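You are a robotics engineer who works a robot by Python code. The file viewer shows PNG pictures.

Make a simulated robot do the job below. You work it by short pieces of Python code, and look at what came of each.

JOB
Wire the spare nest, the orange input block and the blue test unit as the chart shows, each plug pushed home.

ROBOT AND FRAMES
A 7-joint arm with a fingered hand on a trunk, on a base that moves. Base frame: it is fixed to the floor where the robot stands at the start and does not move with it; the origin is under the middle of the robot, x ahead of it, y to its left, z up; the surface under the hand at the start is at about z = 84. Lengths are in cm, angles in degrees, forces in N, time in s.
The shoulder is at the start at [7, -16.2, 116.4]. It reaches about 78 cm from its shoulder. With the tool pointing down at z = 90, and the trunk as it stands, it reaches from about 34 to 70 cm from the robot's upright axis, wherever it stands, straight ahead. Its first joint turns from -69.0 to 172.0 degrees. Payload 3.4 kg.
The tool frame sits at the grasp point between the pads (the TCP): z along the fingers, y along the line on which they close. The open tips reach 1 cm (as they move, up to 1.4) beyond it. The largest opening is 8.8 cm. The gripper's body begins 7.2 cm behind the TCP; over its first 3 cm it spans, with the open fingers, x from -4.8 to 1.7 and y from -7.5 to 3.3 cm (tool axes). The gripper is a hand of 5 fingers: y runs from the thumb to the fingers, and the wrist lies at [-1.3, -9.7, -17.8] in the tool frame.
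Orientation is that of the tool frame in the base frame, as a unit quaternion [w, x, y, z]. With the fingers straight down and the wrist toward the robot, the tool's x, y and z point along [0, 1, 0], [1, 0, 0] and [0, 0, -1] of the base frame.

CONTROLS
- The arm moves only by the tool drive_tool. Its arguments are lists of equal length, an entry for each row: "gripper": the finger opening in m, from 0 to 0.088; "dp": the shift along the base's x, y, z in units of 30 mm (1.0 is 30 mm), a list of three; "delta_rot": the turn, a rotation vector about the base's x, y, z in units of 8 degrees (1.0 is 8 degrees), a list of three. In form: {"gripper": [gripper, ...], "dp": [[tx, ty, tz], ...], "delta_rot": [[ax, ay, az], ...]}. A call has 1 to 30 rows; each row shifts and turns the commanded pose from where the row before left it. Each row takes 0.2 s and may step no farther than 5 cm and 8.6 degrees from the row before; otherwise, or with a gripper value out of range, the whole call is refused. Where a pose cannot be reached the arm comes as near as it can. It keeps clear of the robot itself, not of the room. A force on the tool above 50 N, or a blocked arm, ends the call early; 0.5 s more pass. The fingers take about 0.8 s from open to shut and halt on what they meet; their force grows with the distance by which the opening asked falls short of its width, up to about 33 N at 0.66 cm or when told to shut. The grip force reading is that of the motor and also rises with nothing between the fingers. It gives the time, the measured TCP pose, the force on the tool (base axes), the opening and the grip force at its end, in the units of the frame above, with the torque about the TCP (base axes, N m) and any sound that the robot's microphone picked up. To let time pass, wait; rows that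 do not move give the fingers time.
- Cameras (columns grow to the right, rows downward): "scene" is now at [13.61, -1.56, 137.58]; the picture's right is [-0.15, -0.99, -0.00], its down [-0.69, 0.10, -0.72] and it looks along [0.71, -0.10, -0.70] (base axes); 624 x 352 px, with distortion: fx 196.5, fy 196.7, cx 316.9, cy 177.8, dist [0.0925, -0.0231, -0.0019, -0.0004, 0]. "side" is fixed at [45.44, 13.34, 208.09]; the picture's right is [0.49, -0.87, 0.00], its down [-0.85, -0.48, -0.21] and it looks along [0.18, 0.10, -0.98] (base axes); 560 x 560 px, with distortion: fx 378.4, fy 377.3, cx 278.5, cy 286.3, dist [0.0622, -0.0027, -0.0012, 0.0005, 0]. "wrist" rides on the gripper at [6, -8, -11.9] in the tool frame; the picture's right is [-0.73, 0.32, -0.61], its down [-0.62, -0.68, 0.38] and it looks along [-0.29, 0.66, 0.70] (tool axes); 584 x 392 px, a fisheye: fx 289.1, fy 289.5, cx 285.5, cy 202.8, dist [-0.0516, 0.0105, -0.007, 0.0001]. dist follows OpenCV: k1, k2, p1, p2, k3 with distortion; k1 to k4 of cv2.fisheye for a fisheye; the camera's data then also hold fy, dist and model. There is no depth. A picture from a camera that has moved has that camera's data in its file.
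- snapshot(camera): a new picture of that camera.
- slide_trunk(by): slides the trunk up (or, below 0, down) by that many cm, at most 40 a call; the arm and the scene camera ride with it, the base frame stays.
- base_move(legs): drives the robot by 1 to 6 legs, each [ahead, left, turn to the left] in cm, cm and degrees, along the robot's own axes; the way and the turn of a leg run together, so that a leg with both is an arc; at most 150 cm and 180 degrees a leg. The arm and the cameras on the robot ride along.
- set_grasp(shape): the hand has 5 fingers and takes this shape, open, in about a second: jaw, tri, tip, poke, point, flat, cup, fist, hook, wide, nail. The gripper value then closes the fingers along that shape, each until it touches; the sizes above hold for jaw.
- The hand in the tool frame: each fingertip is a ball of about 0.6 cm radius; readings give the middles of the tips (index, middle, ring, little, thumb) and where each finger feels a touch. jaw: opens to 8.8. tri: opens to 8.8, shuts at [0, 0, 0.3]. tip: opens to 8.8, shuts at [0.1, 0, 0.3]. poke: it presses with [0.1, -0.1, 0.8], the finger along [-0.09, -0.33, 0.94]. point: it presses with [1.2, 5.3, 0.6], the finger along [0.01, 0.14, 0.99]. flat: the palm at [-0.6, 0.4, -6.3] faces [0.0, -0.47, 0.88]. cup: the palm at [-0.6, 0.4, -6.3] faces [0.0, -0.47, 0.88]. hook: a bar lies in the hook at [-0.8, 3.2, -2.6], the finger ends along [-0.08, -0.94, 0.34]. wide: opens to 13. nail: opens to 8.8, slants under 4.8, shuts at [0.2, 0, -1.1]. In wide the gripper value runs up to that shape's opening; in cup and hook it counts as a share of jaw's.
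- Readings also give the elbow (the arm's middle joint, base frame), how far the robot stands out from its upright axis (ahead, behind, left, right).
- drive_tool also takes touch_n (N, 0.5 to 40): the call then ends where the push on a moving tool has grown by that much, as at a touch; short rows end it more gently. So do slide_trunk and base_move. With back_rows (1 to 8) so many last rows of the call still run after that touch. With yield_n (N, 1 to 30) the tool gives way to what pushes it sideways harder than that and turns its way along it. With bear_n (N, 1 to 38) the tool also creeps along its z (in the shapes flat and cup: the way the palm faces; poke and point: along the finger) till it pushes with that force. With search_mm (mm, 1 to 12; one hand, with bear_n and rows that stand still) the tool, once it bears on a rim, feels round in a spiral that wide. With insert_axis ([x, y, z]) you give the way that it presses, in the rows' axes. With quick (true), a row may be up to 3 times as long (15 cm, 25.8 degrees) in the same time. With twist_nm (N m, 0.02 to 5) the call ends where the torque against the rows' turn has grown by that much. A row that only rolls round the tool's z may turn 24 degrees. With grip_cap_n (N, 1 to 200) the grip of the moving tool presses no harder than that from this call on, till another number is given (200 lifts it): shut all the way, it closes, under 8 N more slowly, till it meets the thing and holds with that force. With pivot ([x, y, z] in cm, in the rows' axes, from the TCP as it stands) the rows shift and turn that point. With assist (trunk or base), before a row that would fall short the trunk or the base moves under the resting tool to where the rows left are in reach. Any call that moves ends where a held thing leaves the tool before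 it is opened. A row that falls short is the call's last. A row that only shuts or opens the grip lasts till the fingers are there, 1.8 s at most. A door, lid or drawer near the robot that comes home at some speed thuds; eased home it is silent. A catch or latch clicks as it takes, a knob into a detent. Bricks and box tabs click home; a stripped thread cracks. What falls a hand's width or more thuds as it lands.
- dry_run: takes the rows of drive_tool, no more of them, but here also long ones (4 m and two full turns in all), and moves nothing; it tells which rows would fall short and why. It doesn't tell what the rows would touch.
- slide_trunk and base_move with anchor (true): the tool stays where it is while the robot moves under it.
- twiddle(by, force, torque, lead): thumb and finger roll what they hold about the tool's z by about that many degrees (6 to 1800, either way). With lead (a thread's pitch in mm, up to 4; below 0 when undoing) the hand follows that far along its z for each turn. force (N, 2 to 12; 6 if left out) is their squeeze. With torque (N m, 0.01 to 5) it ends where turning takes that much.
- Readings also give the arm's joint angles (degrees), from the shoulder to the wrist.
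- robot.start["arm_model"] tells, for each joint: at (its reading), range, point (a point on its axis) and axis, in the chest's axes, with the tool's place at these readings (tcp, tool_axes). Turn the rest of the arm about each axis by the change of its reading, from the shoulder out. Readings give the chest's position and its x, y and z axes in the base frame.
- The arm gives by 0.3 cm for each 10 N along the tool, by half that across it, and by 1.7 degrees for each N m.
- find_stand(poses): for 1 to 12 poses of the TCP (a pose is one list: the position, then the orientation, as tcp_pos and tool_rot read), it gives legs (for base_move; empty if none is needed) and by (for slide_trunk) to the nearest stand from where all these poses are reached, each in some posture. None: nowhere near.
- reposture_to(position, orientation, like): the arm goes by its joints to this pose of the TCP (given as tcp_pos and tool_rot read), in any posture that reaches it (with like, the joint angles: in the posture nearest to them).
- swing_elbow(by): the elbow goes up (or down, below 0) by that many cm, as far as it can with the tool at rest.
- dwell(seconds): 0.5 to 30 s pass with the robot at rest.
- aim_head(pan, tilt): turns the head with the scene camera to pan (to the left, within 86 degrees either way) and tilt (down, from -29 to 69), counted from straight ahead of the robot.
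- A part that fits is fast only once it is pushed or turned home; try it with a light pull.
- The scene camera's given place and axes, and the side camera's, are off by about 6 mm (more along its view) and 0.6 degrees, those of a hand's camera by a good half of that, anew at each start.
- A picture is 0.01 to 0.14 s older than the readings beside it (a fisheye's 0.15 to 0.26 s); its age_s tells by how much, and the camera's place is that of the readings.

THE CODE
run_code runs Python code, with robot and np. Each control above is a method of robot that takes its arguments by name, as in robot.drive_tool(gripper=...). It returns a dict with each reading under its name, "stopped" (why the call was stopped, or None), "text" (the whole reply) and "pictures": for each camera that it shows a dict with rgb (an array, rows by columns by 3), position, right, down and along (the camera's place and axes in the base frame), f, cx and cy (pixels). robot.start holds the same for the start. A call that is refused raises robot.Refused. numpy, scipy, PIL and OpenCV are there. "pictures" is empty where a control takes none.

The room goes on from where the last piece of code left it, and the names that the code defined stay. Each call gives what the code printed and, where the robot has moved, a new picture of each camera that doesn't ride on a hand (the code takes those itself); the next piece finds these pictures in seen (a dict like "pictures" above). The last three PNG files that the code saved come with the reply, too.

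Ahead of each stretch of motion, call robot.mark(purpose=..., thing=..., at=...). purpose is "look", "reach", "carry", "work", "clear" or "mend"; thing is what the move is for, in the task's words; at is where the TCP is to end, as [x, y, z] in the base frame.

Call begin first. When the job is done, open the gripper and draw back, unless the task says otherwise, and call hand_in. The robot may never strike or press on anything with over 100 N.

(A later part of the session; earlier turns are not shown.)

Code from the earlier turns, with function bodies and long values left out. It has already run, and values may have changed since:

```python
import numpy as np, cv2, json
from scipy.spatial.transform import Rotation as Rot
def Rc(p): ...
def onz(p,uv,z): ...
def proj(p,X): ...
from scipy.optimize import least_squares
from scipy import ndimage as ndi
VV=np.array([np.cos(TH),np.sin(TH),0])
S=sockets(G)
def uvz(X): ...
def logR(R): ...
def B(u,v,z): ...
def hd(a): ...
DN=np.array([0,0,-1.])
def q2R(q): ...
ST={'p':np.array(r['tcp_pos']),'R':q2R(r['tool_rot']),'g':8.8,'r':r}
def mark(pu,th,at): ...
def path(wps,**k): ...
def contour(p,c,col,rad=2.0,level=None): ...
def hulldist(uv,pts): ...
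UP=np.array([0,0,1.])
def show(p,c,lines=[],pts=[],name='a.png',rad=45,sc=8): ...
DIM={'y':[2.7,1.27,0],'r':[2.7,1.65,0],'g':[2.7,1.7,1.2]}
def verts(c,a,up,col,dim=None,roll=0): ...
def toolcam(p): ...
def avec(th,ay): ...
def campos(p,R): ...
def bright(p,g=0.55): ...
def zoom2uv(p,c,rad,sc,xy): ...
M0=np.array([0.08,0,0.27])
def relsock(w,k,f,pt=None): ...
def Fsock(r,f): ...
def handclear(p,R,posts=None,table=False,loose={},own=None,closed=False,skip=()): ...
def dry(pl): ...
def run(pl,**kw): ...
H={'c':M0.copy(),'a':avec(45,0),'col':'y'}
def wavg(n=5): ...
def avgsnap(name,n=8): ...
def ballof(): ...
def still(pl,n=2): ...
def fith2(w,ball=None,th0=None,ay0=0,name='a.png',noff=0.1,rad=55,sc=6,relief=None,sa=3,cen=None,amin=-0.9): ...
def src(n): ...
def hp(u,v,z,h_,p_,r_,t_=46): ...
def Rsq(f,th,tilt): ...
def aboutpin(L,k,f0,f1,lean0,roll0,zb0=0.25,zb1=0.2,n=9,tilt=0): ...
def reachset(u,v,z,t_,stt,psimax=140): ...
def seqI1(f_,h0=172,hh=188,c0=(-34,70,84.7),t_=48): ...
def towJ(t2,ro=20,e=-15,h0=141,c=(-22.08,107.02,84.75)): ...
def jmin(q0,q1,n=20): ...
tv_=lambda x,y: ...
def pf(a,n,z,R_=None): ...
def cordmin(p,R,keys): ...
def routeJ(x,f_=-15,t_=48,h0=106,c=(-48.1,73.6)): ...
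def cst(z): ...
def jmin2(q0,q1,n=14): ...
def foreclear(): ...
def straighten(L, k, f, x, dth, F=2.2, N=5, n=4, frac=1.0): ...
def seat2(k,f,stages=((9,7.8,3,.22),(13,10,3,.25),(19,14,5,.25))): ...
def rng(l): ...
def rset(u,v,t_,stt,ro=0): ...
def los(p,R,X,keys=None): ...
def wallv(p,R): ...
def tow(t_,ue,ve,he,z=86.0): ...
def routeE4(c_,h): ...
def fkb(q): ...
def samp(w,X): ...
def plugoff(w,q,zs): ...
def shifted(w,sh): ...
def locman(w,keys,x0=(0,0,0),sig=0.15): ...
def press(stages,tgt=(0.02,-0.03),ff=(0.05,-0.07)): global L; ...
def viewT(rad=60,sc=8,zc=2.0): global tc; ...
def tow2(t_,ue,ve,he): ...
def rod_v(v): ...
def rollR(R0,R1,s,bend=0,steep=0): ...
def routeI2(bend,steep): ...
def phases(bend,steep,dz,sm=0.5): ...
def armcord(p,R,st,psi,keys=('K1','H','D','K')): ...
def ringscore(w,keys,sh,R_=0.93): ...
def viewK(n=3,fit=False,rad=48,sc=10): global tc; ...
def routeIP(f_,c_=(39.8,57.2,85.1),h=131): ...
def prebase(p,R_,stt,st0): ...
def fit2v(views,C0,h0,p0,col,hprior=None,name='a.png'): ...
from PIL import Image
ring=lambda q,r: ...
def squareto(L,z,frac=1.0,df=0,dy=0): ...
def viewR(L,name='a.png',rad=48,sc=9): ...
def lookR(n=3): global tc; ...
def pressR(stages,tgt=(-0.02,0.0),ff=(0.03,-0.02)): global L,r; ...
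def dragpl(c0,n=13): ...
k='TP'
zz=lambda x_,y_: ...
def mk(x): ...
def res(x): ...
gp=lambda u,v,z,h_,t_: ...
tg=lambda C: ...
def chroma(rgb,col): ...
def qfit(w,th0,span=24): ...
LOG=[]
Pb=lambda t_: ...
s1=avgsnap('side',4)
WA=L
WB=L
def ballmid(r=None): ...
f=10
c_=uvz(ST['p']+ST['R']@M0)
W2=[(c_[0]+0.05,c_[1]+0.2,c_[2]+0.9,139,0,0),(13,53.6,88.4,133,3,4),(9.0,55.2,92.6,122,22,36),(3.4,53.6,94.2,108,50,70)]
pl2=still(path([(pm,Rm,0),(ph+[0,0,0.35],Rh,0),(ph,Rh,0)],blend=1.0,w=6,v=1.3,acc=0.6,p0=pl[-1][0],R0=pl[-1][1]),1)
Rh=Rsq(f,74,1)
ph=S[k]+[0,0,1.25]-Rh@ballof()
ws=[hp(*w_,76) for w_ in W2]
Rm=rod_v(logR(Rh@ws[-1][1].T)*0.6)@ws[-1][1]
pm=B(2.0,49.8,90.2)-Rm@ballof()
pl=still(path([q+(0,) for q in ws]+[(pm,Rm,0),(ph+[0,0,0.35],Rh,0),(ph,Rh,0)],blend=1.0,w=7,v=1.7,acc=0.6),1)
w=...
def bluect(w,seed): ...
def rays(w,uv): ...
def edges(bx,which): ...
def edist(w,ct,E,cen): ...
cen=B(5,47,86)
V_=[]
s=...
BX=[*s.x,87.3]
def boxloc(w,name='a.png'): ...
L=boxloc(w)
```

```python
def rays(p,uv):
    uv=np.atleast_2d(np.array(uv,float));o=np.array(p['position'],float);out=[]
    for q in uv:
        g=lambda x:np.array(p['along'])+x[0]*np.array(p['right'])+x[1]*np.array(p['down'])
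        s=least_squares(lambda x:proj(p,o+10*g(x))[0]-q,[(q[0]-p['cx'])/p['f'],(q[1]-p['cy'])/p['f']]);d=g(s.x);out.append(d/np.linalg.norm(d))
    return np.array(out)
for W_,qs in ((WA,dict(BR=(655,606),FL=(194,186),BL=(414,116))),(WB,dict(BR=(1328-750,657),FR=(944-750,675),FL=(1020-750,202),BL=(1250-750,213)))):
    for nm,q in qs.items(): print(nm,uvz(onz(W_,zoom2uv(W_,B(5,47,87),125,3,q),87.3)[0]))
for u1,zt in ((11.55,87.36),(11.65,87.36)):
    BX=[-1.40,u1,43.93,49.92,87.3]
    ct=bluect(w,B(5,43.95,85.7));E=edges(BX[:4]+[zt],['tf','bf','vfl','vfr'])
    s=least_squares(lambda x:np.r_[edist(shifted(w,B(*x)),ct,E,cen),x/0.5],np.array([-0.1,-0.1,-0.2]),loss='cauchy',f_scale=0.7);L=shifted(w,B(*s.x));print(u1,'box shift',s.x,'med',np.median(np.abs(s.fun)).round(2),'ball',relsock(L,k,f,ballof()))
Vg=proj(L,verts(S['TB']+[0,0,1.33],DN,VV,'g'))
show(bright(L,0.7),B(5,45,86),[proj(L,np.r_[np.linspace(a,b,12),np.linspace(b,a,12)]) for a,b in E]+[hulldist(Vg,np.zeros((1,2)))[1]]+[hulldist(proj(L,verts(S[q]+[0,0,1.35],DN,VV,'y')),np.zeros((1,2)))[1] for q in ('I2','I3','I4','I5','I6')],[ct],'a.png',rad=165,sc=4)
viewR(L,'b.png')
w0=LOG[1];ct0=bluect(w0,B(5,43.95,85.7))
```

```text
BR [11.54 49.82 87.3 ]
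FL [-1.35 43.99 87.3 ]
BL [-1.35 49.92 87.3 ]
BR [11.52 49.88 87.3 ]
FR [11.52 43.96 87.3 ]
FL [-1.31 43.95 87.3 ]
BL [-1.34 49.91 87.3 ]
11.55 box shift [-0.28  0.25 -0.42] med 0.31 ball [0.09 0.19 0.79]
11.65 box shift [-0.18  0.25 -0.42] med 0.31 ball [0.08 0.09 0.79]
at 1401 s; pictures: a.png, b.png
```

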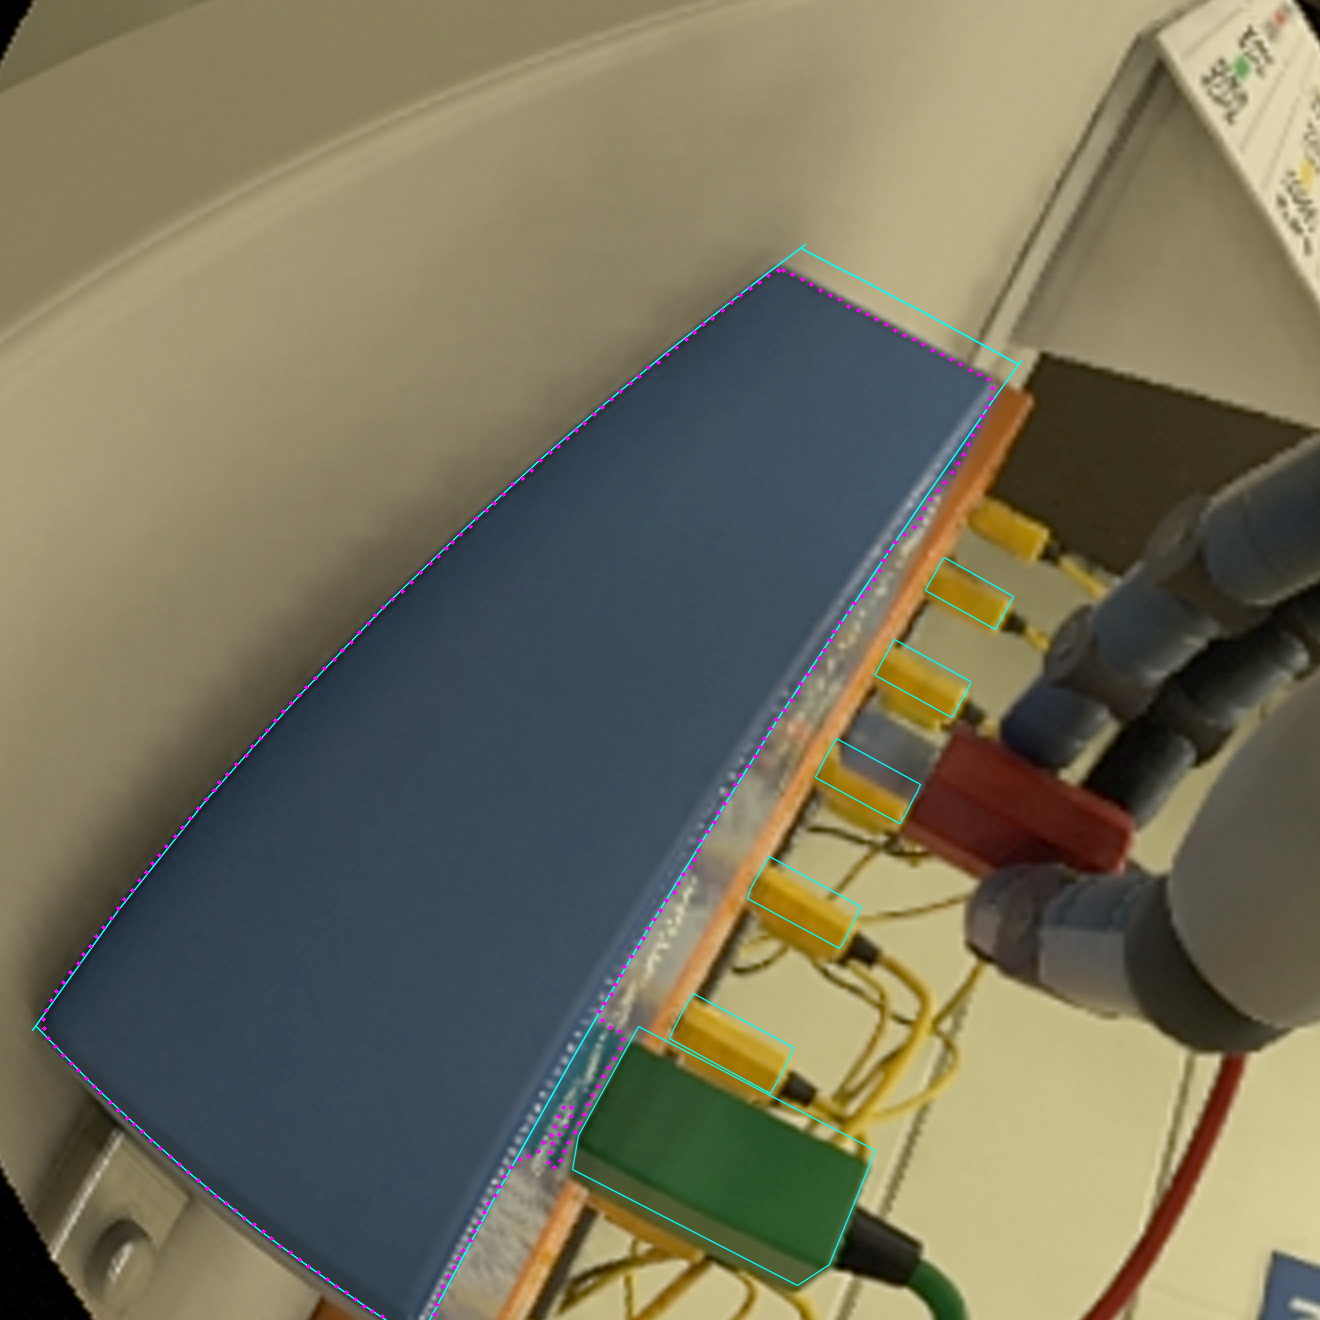

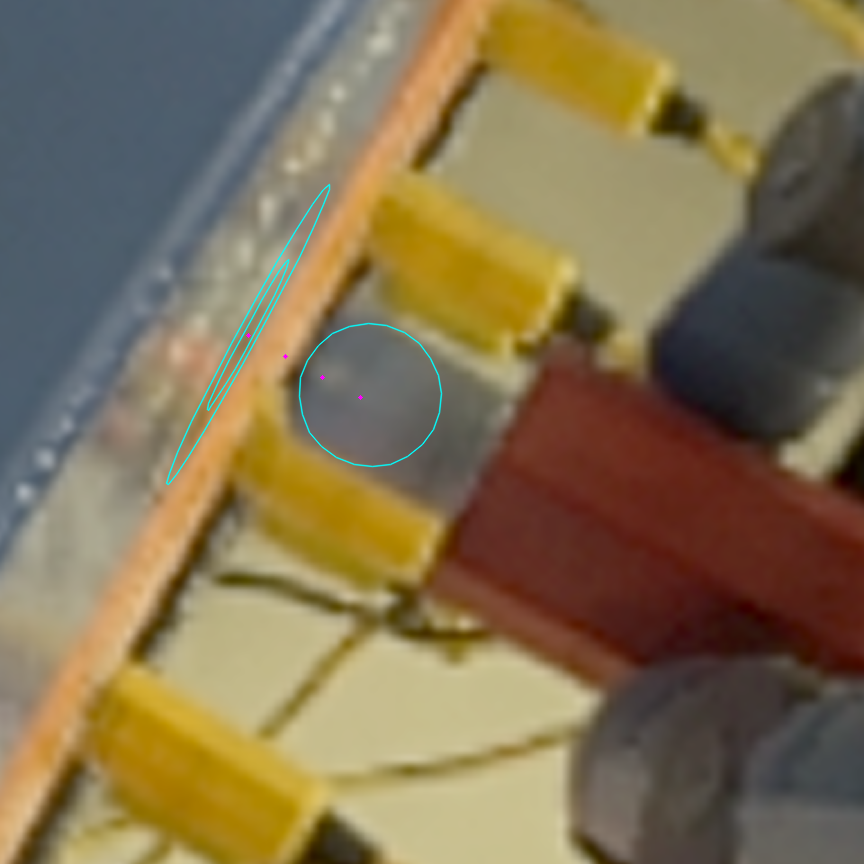

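```python
def mk6(w,x):
    dR=Rot.from_rotvec(np.radians(x[3:6])).as_matrix();q=dict(w);q['t']=w['t']+B(*x[:3]);q['Rt']=dR@w['Rt']
    q['position']=q['t']+dR@(w['position']-w['t']);q['right'],q['down'],q['along']=Rc(w)@dR.T;return q
def boxloc(w,x0=(-0.2,0,-0.25),ys=('I1','I2','I3','I5','I6'),name='a.png'):
    ct=bluect(w,B(5,43.95,85.7));q=shifted(w,B(*x0))
    def EE(x):
        zb,zt=84+x[6],87.33+x[7];P=B
        return [(P(-1.36,43.98,zb),P(-1.36,43.98,zt)),(P(11.53,43.97,zb),P(11.53,43.97,zt)),(P(-1.3,43.93,zb),P(11.5,43.93,zb)),(P(-1.3,44.1,zt),P(11.5,44.1,zt))]
    D=np.abs(np.stack([edist(q,ct,[e],cen) for e in EE(np.zeros(8))],1));j=D.argmin(1);Ds=np.sort(D,1);ok=(Ds[:,0]<9)&(Ds[:,1]-Ds[:,0]>3);grp=[ct[ok&(j==i)] for i in range(4)]
    cg=contour(bright(q,0.8),S['TB']+[0,0,1.5],'g',rad=2.2);e0,e1=proj(q,[S['TB'],S['TB']+UP]);d_=e1-e0;zz=(cg-e0)@d_/(d_@d_);cg=cg[(zz>0.4)&(zz<2.4)]
    cy={}
    for y_ in ys:
        c_=contour(bright(q,0.8),S[y_]+[0,0,1.5],'y',rad=2.0);e0,e1=proj(q,[S[y_],S[y_]+UP]);d_=e1-e0;zz=(c_-e0)@d_/(d_@d_);cy[y_]=c_[(zz>0.5)&(zz<2.3)]
    def res(x):
        q=mk6(w,x);o=[edist(q,g,[e],cen)*wt/np.sqrt(max(1,len(g)))*3 for g,e,wt in zip(grp,EE(x),(1.5,1.2,1,0.6))]
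        o.append(hulldist(proj(q,verts(S['TB']+[0,0,1.33],DN,VV,'g',[4,x[8],x[8]])),cg)[0]/np.sqrt(len(cg))*3)
        for y_,c_ in cy.items(): o.append(hulldist(proj(q,verts(S[y_]+[0,0,1.35],DN,VV,'y',[4,x[9],0])),c_)[0]/np.sqrt(len(c_))*1.5)
        return np.r_[np.concatenate(o),x[:3]/0.5,x[3:6]/0.5,x[6]/0.12,x[7]/0.06,(x[8]-1.38)/0.08,(x[9]-1.27)/0.1]
    s=least_squares(res,np.r_[x0,0.01,0.01,0.01,0.001,0.001,1.38,1.27]+1e-3,loss='soft_l1',f_scale=0.7);q=mk6(w,s.x);print('box',s.x.round(2),'cost %.1f'%s.cost,[len(g) for g in grp])
    if name: show(bright(q,0.7),B(5,45,86),[proj(q,np.r_[np.linspace(a,b,12),np.linspace(b,a,12)]) for a,b in EE(s.x)]+[hulldist(proj(q,verts(S['TB']+[0,0,1.33],DN,VV,'g',[2.66,s.x[8],s.x[8]])),np.zeros((1,2)))[1]]+[hulldist(proj(q,verts(S[y_]+[0,0,1.35],DN,VV,'y')),np.zeros((1,2)))[1] for y_ in ys],grp+[cg]+list(cy.values()),name,rad=165,sc=4)
    return q
L=boxloc(w);print('ball',relsock(L,k,f,ballof()),'axis',uvz(L['Rt']@H['a']));viewR(L,'b.png')
```

```text
box [-0.23 -0.07 -0.4  -0.15  0.85  0.11 -0.15  0.03  1.23  1.51] cost 25.6 [19, 40, 88, 89]
ball [-0.27  0.21  0.81] axis [ 0.04 -0.03 -1.  ]
at 1401 s; pictures: a.png, b.png
```

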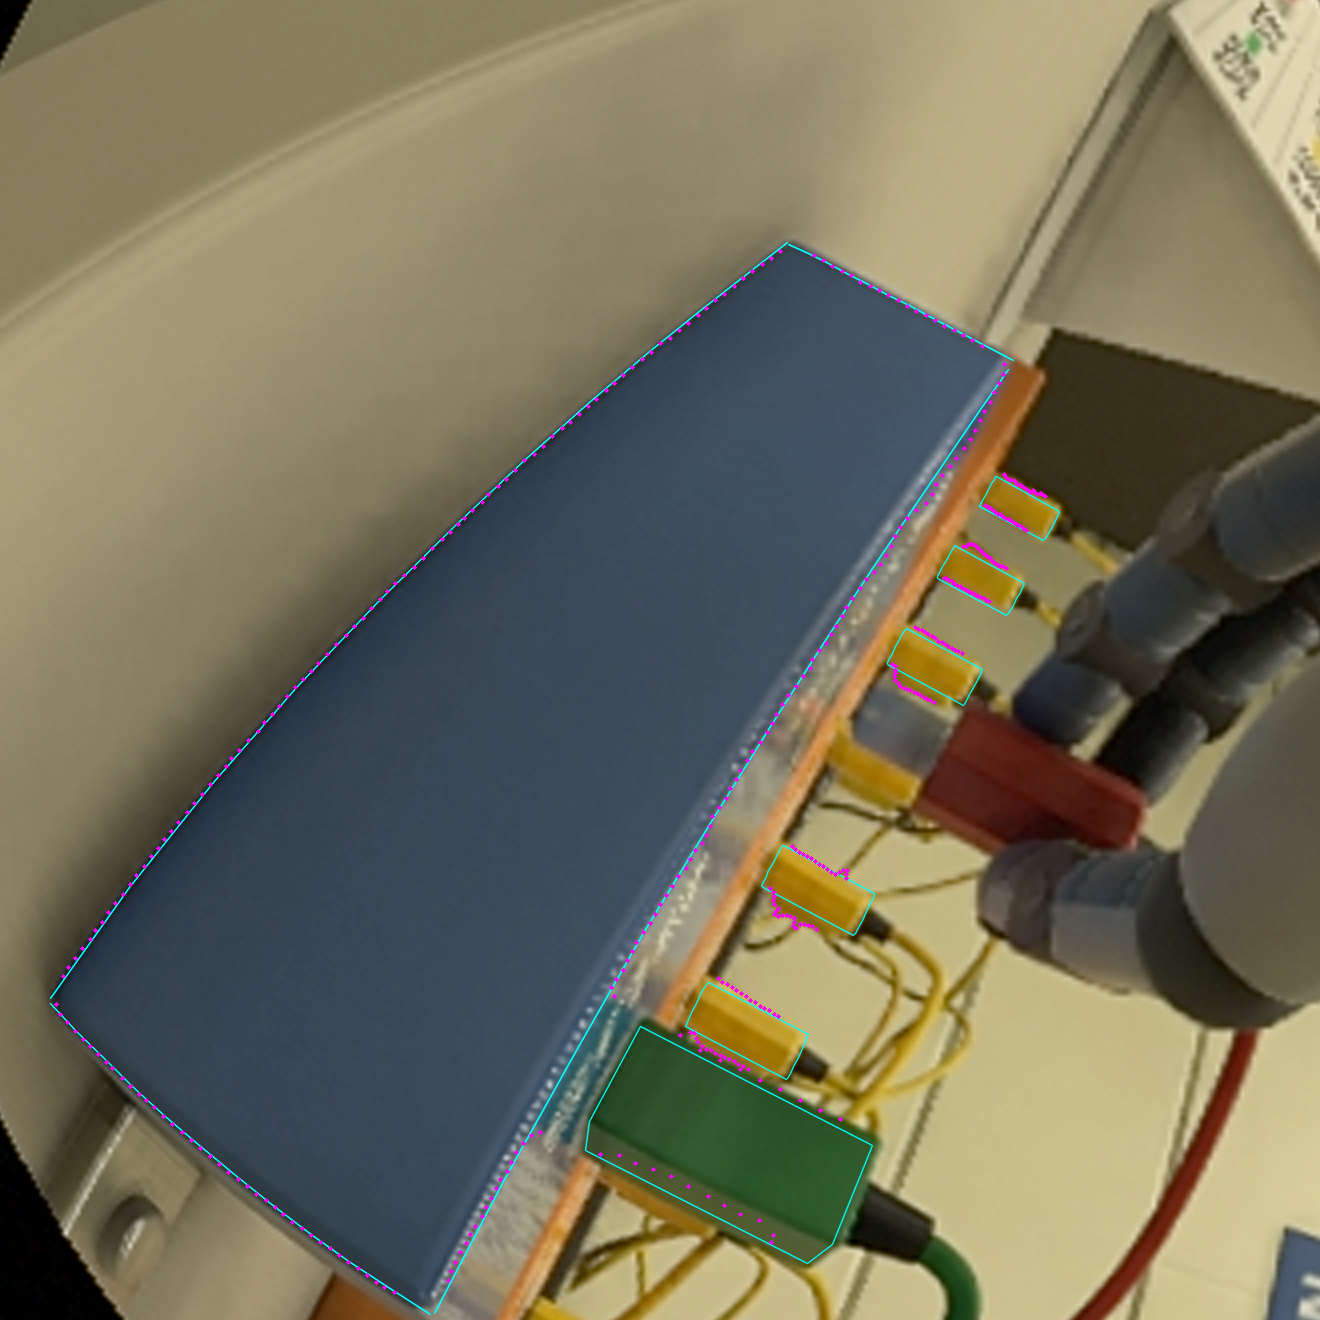

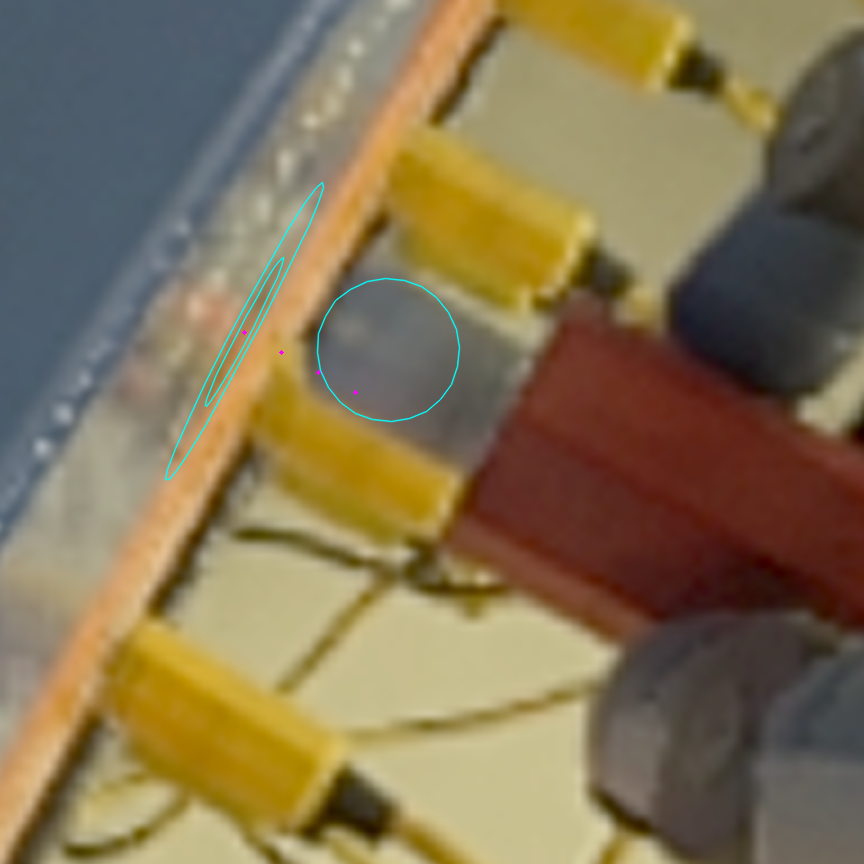

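```python
ST['p'],ST['R']=L['t'].copy(),L['Rt'].copy();z0=np.array(ST['r']['tcp_pos']);wH=w;LH=L
R=rod_v(np.cross(L['Rt']@H['a'],DN)*0.6)@L['Rt'];d=relsock(L,k,f,ballof())
P=lambda z:(S[k]+[0,0,z]+hd(f)*-0.01+hd(f+90)*-0.02-R@ballof(),R,0)
mark('work','push the red plug into POWER on the blue unit',S['TP']+[0,0,1.6])
r=run([P(0.72),P(0.55)],grip_cap_n=6.5)
r=run([P(0.35),P(0.1),P(-0.05),P(-0.05),P(-0.05)],bear_n=2.5,insert_axis=[0,0,-1],grip_cap_n=7);print(r['fingertips'],'moved',uvz(np.array(r['tcp_pos'])-z0))
w=wavg(3);L=boxloc(w,name='c.png');tc=toolcam(L);x=fith2(L,noff=0.0,name=None,ay0=-2);print('ball',relsock(L,k,f,ballof()),'axis',uvz(L['Rt']@H['a']),'F',Fsock(r,f));viewR(L,'b.png')
```

```text
t 1401.7 uvz [ 2.24 47.65 90.79] err [ 0.05 -0.27  0.19] [ 0.12 -0.98 -0.07] F [0.0, -0.3, -0.4] open 1.26 6.3 q [ 37.  -2. -84.  56. -54. -51.  30.] stop None
   | touch: [[0.67, 0.67, 0.46], [-0.81, 0.83, 0.31], -, -, [-0.03, -1.05, 0.37]]
   | joints allow a turn about the tool's z of: [20.0, -80.0]
t 1403.2 uvz [ 2.09 47.62 90.58] err [-0.02 -0.14  0.58] [ 0.38 -1.08 -0.18] F [0.0, -0.2, 4.1] open 1.26 6.6 q [ 37.  -3. -84.  54. -55. -51.  32.] stop None
   | mean force: [-0.29, 0.17, 4.37]
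   | touch: [[0.71, 0.72, 0.42], [-0.74, 0.84, 0.27], -, -, [-0.14, -0.95, 0.29]]
   | joints allow a turn about the tool's z of: [20.0, -80.0]
[[0.72, 1.04, 0.28], [-0.79, 1.19, 0.34], [-2.09, -0.24, -5.56], [-3.05, -0.47, -5.86], [-0.02, -1.43, 0.2]] moved [ 0.08  0.16 -0.68]
box [-0.16  0.05 -0.45 -0.42  2.27  0.15 -0.13  0.03  1.16  1.5 ] cost 55.2 [20, 44, 94, 110]
in hand c [ 0.13 -0.2   0.41] theta 62.7 ay 0.6 W 1.64 cost 10.4 along 0.22
ball [0.49 0.17 0.3 ] axis [-0.09  0.17 -0.98] F [-0.18  0.28  4.37]
at 1403 s; pictures: scene, side, c.png, b.png
```

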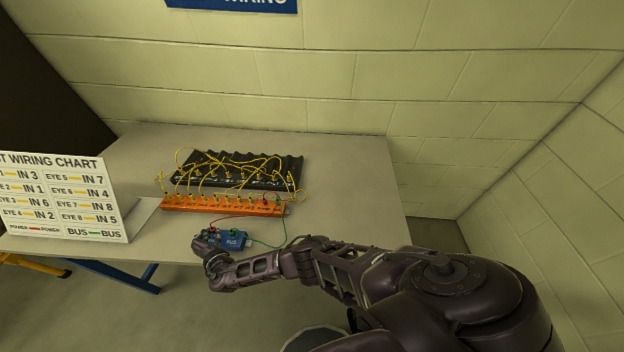

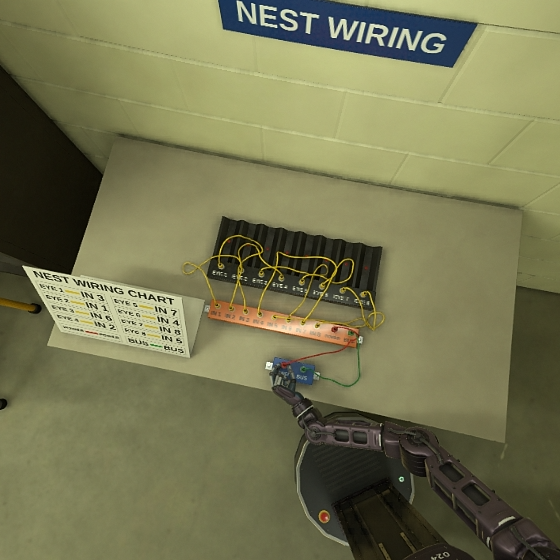

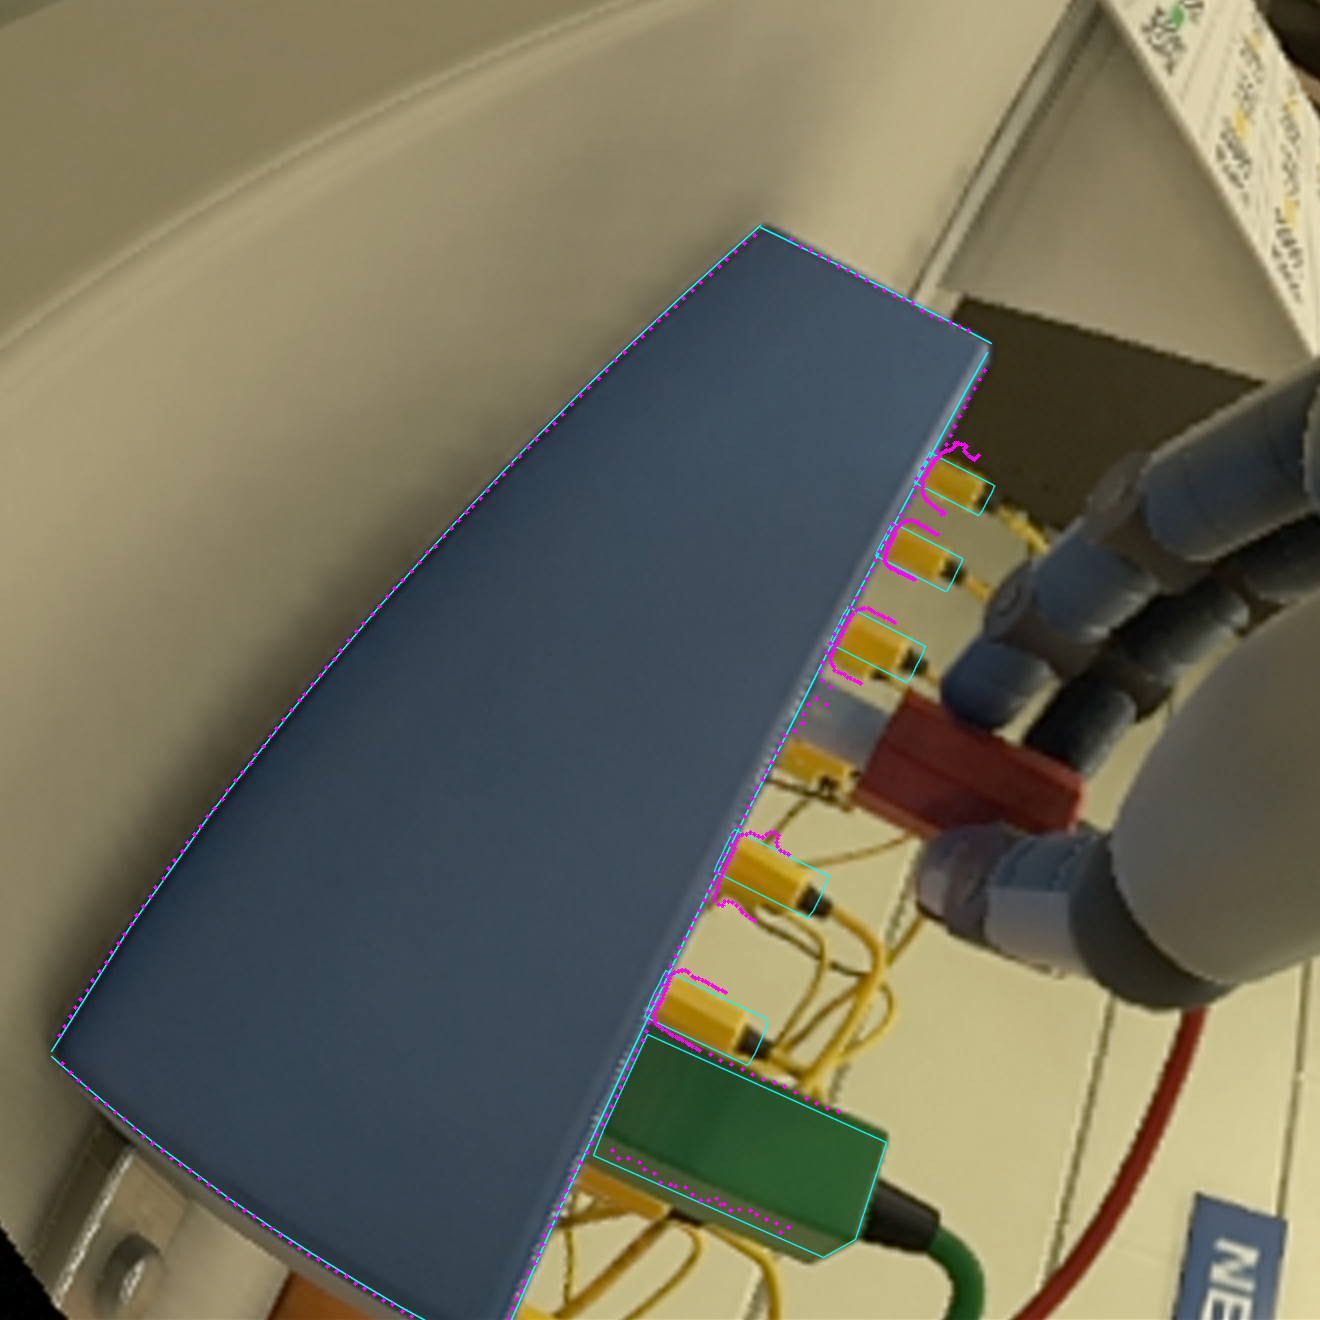

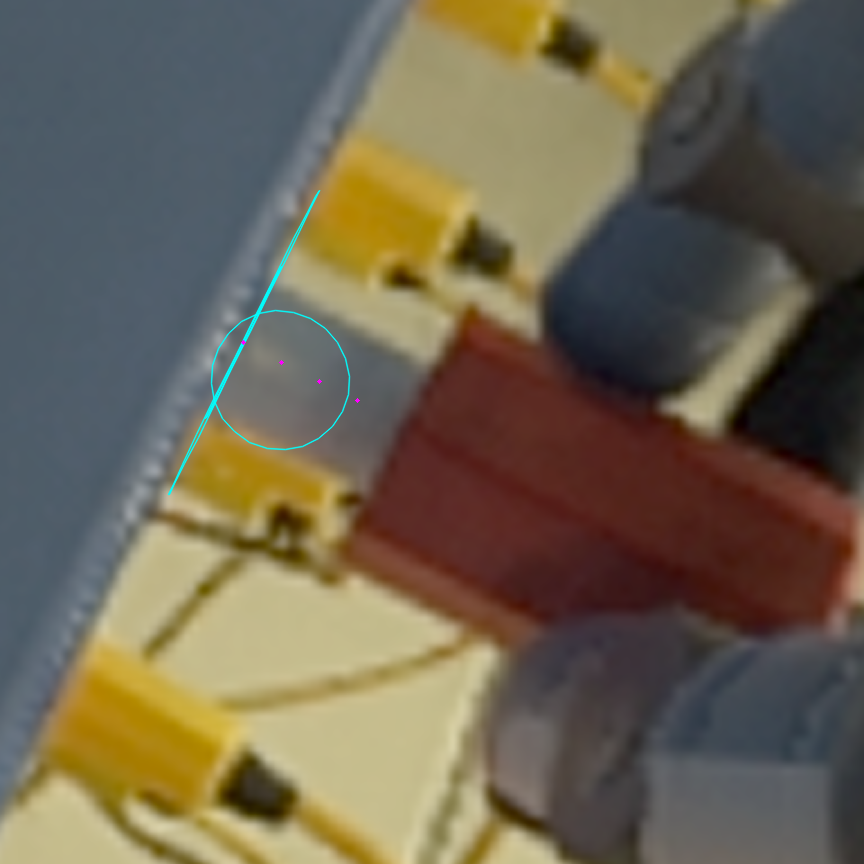

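```python
sR=s1;s1=avgsnap('side',6)
ringp=lambda p_,q,r_,z=0:proj(p_,[S[q]+[0,0,z]+r_*hd(a) for a in range(0,361,15)])
ims=[show(bright(p_,0.8),B(4,47.5,88),[ringp(p_,'TP',1.0),ringp(p_,'TB',1.0)] ,[proj(p_,S['TP']+[0,0,4]),proj(p_,S['TB']+[0,0,3.5])],None,rad=20,sc=18) for p_ in (sR,s1)]
Image.fromarray(np.hstack(ims)).save('a.png')
tc=toolcam(w);show(bright(tc,0.45),M0+avec(70,0)*0.8,[],[],'b.png',rad=40,sc=12)
show(bright(toolcam(wH),0.45),M0+avec(70,0)*0.8,[],[],'c.png',rad=40,sc=12)
print(uvz(S['TP']),uvz(s1['position']),uvz(w['t']+w['Rt']@(H['c']-H['a']*1.35)))
```

```text
[ 2.07 48.04 87.38] [  0.64  47.45 207.83] [ 2.29 47.8  91.67]
at 1403 s; pictures: a.png, b.png, c.png
```

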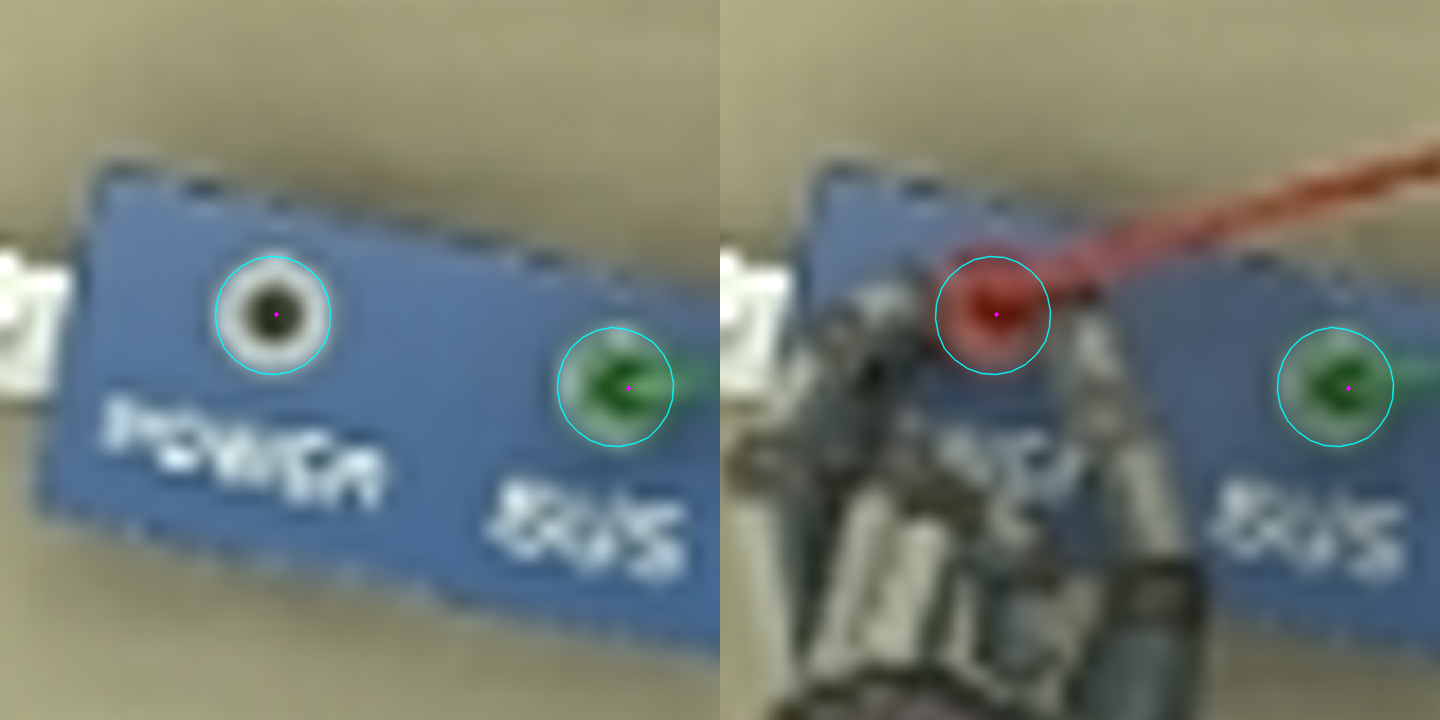

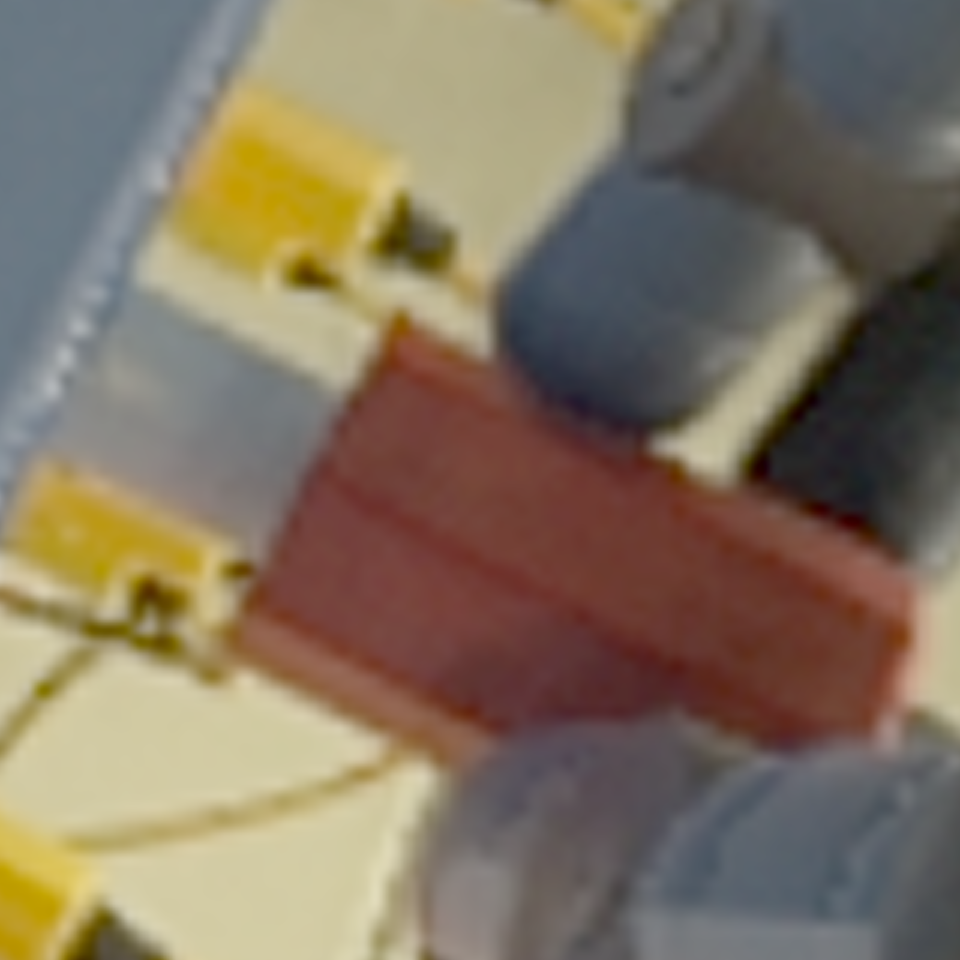

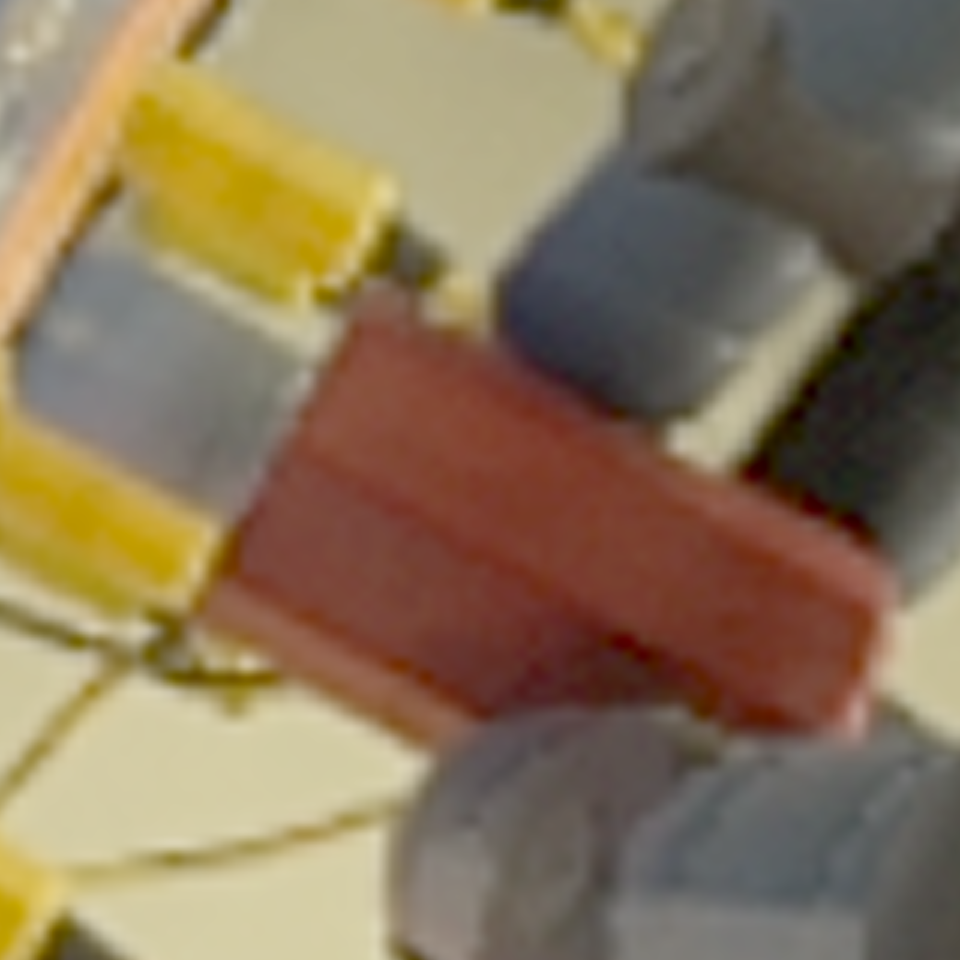

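```python
ST['p'],ST['R']=np.array(ST['r']['tcp_pos']),q2R(ST['r']['tool_rot'])
H['a']=avec(67,0.5);H['c']=np.array([0.2,-0.18,0.42]);th=67
R0=ST['R'];b0=ST['p']+R0@ballof();aw=R0@H['a'];print(uvz(aw))
R1=rod_v(np.cross(aw,DN)*0.95)@R0;b1=b0+hd(f)*-0.38+hd(f+90)*-0.16+[0,0,0.32];Rm=rod_v(logR(R1@R0.T)*0.5)@R0
r=run([(ST['p']+[0,0,0.3],R0,0),((b0+b1)/2+[0,0,0.2]-Rm@ballof(),Rm,0),(b1-R1@ballof(),R1,0),(b1-R1@ballof(),R1,0)],grip_cap_n=7);print(r['fingertips'])
w=wavg(3);L=boxloc(w,name=None);tc=toolcam(L);x=fith2(L,noff=0.0,name='c.png',ay0=0,cen=M0+avec(70,0)*0.8);print('ball',relsock(L,k,f,ballof()),'axis',uvz(L['Rt']@H['a']));viewR(L,'b.png')
s1=avgsnap('side',5)
def top(p_,name='a.png'): show(bright(p_,0.8),S['TP'],[ringp(p_,'TP',1.0),ringp(p_,'TP',0.88,2.7)],[proj(p_,S['TP']+[0,0,4])],name,rad=12,sc=30)
top(s1)
```

```text
[-0.07  0.13 -0.99]
t 1404.2 uvz [ 2.2  47.7  90.78] err [ 0.11 -0.02 -0.18] [0.13 0.12 0.02] F [0.6, -1.0, -0.2] open 1.26 7.2 q [ 38.  -0. -81.  62. -41. -49.  20.] stop None
   | touch: [[0.68, 0.62, 0.36], [-0.7, 0.73, 0.28], -, -, [0.08, -1.01, 0.37]]
   | joints allow a turn about the tool's z of: [30.0, -80.0]
[[0.76, 1.1, 0.36], [-0.75, 1.26, 0.29], [-2.09, -0.24, -5.56], [-3.05, -0.47, -5.86], [0.04, -1.4, 0.18]]
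box [-0.22 -0.13 -0.44 -0.22  0.29 -0.1  -0.21  0.03  1.29  1.32] cost 23.0 [17, 30, 74, 64]
in hand c [ 0.24 -0.2   0.49] theta 65.3 ay 1.3 W 1.64 cost 12.3 along 0.29
ball [0.06 0.04 0.35] axis [-0.02  0.03 -1.  ]
at 1406 s; pictures: scene, side, c.png, b.png, a.png
```

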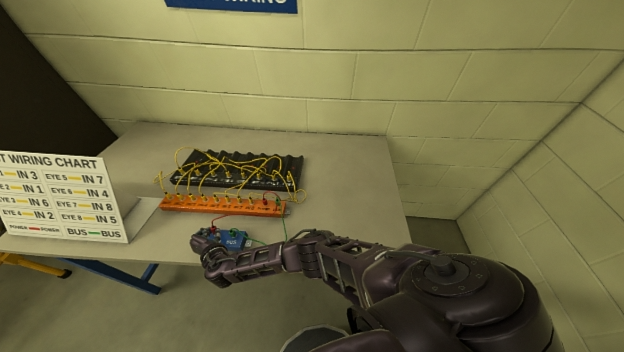

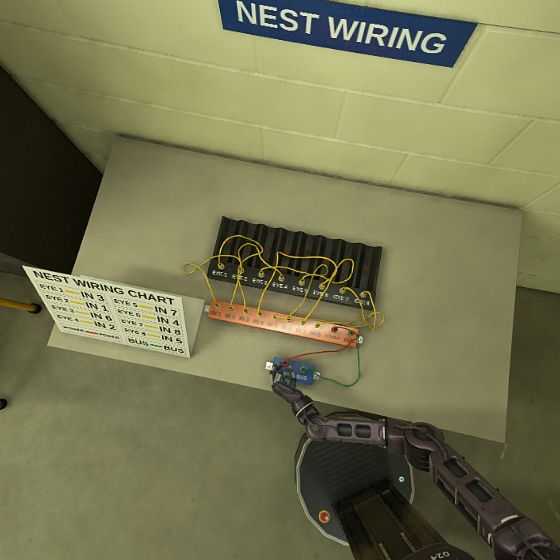

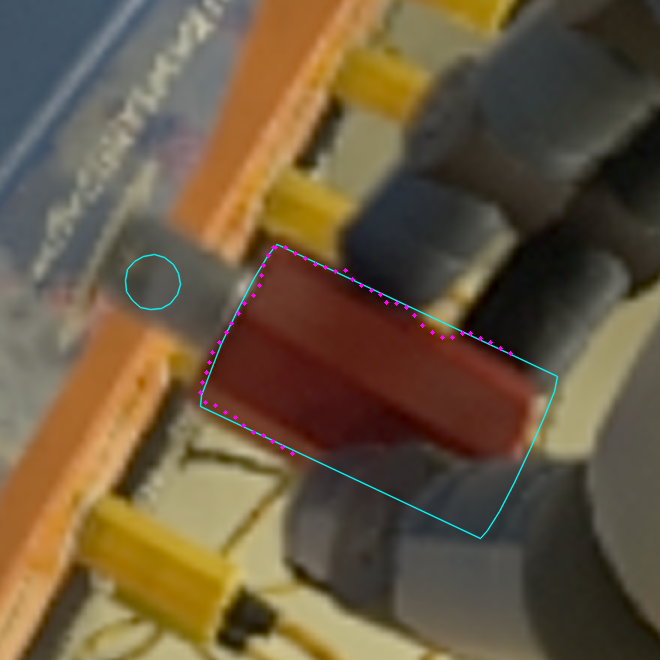

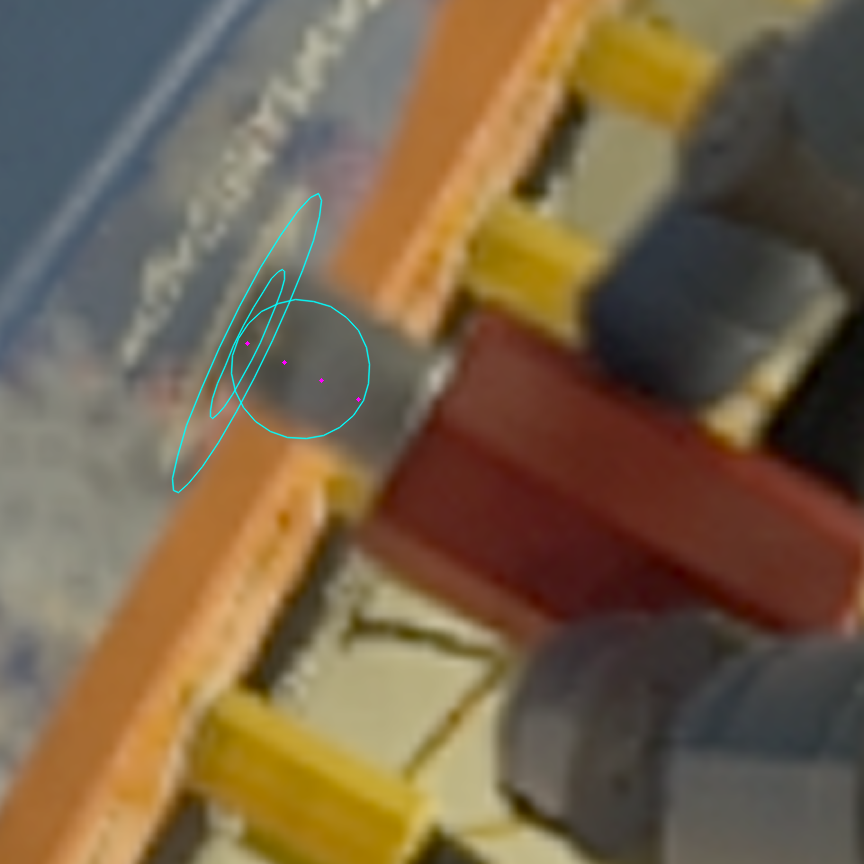

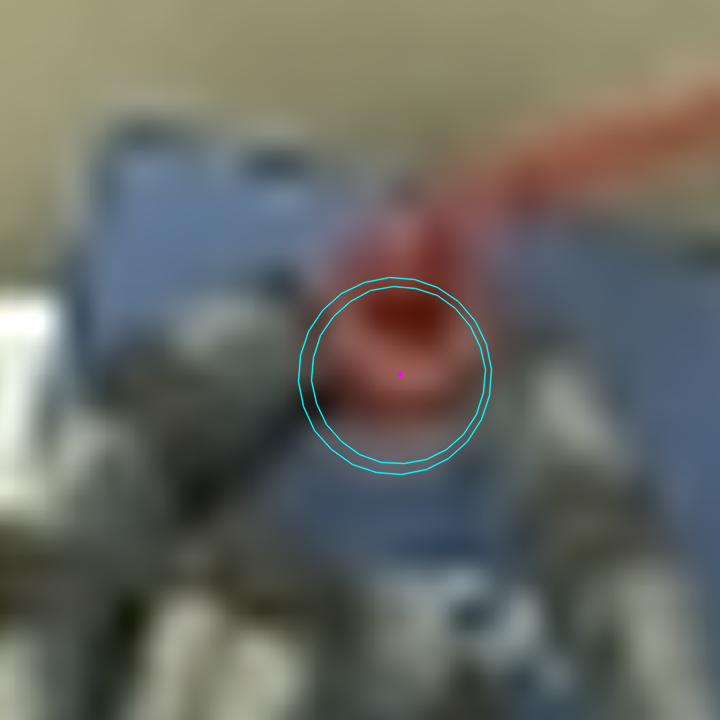

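```python
w1=w;w=wavg(2);s1=avgsnap('side',2);L=boxloc(w,name=None);tc=toolcam(L);x=fith2(L,noff=0.0,name=None,ay0=0);print('ball',relsock(L,k,f,ballof()),'axis',uvz(L['Rt']@H['a']));viewR(L,'b.png');top(s1)
Image.fromarray(np.hstack([show(bright(toolcam(q),0.45),M0+avec(70,0)*0.8,[],[],None,rad=40,sc=9) for q in (w1,w)])).save('c.png')
```

```text
box [-0.22 -0.14 -0.45 -0.23  0.39 -0.14 -0.21  0.03  1.28  1.33] cost 22.4 [16, 30, 74, 62]
in hand c [ 0.27 -0.23  0.5 ] theta 73.8 ay 1.4 W 1.63 cost 17.6 along 0.30
ball [-0.28  0.02  0.33] axis [-0.   -0.12 -0.99]
at 1406 s; pictures: b.png, a.png, c.png
```

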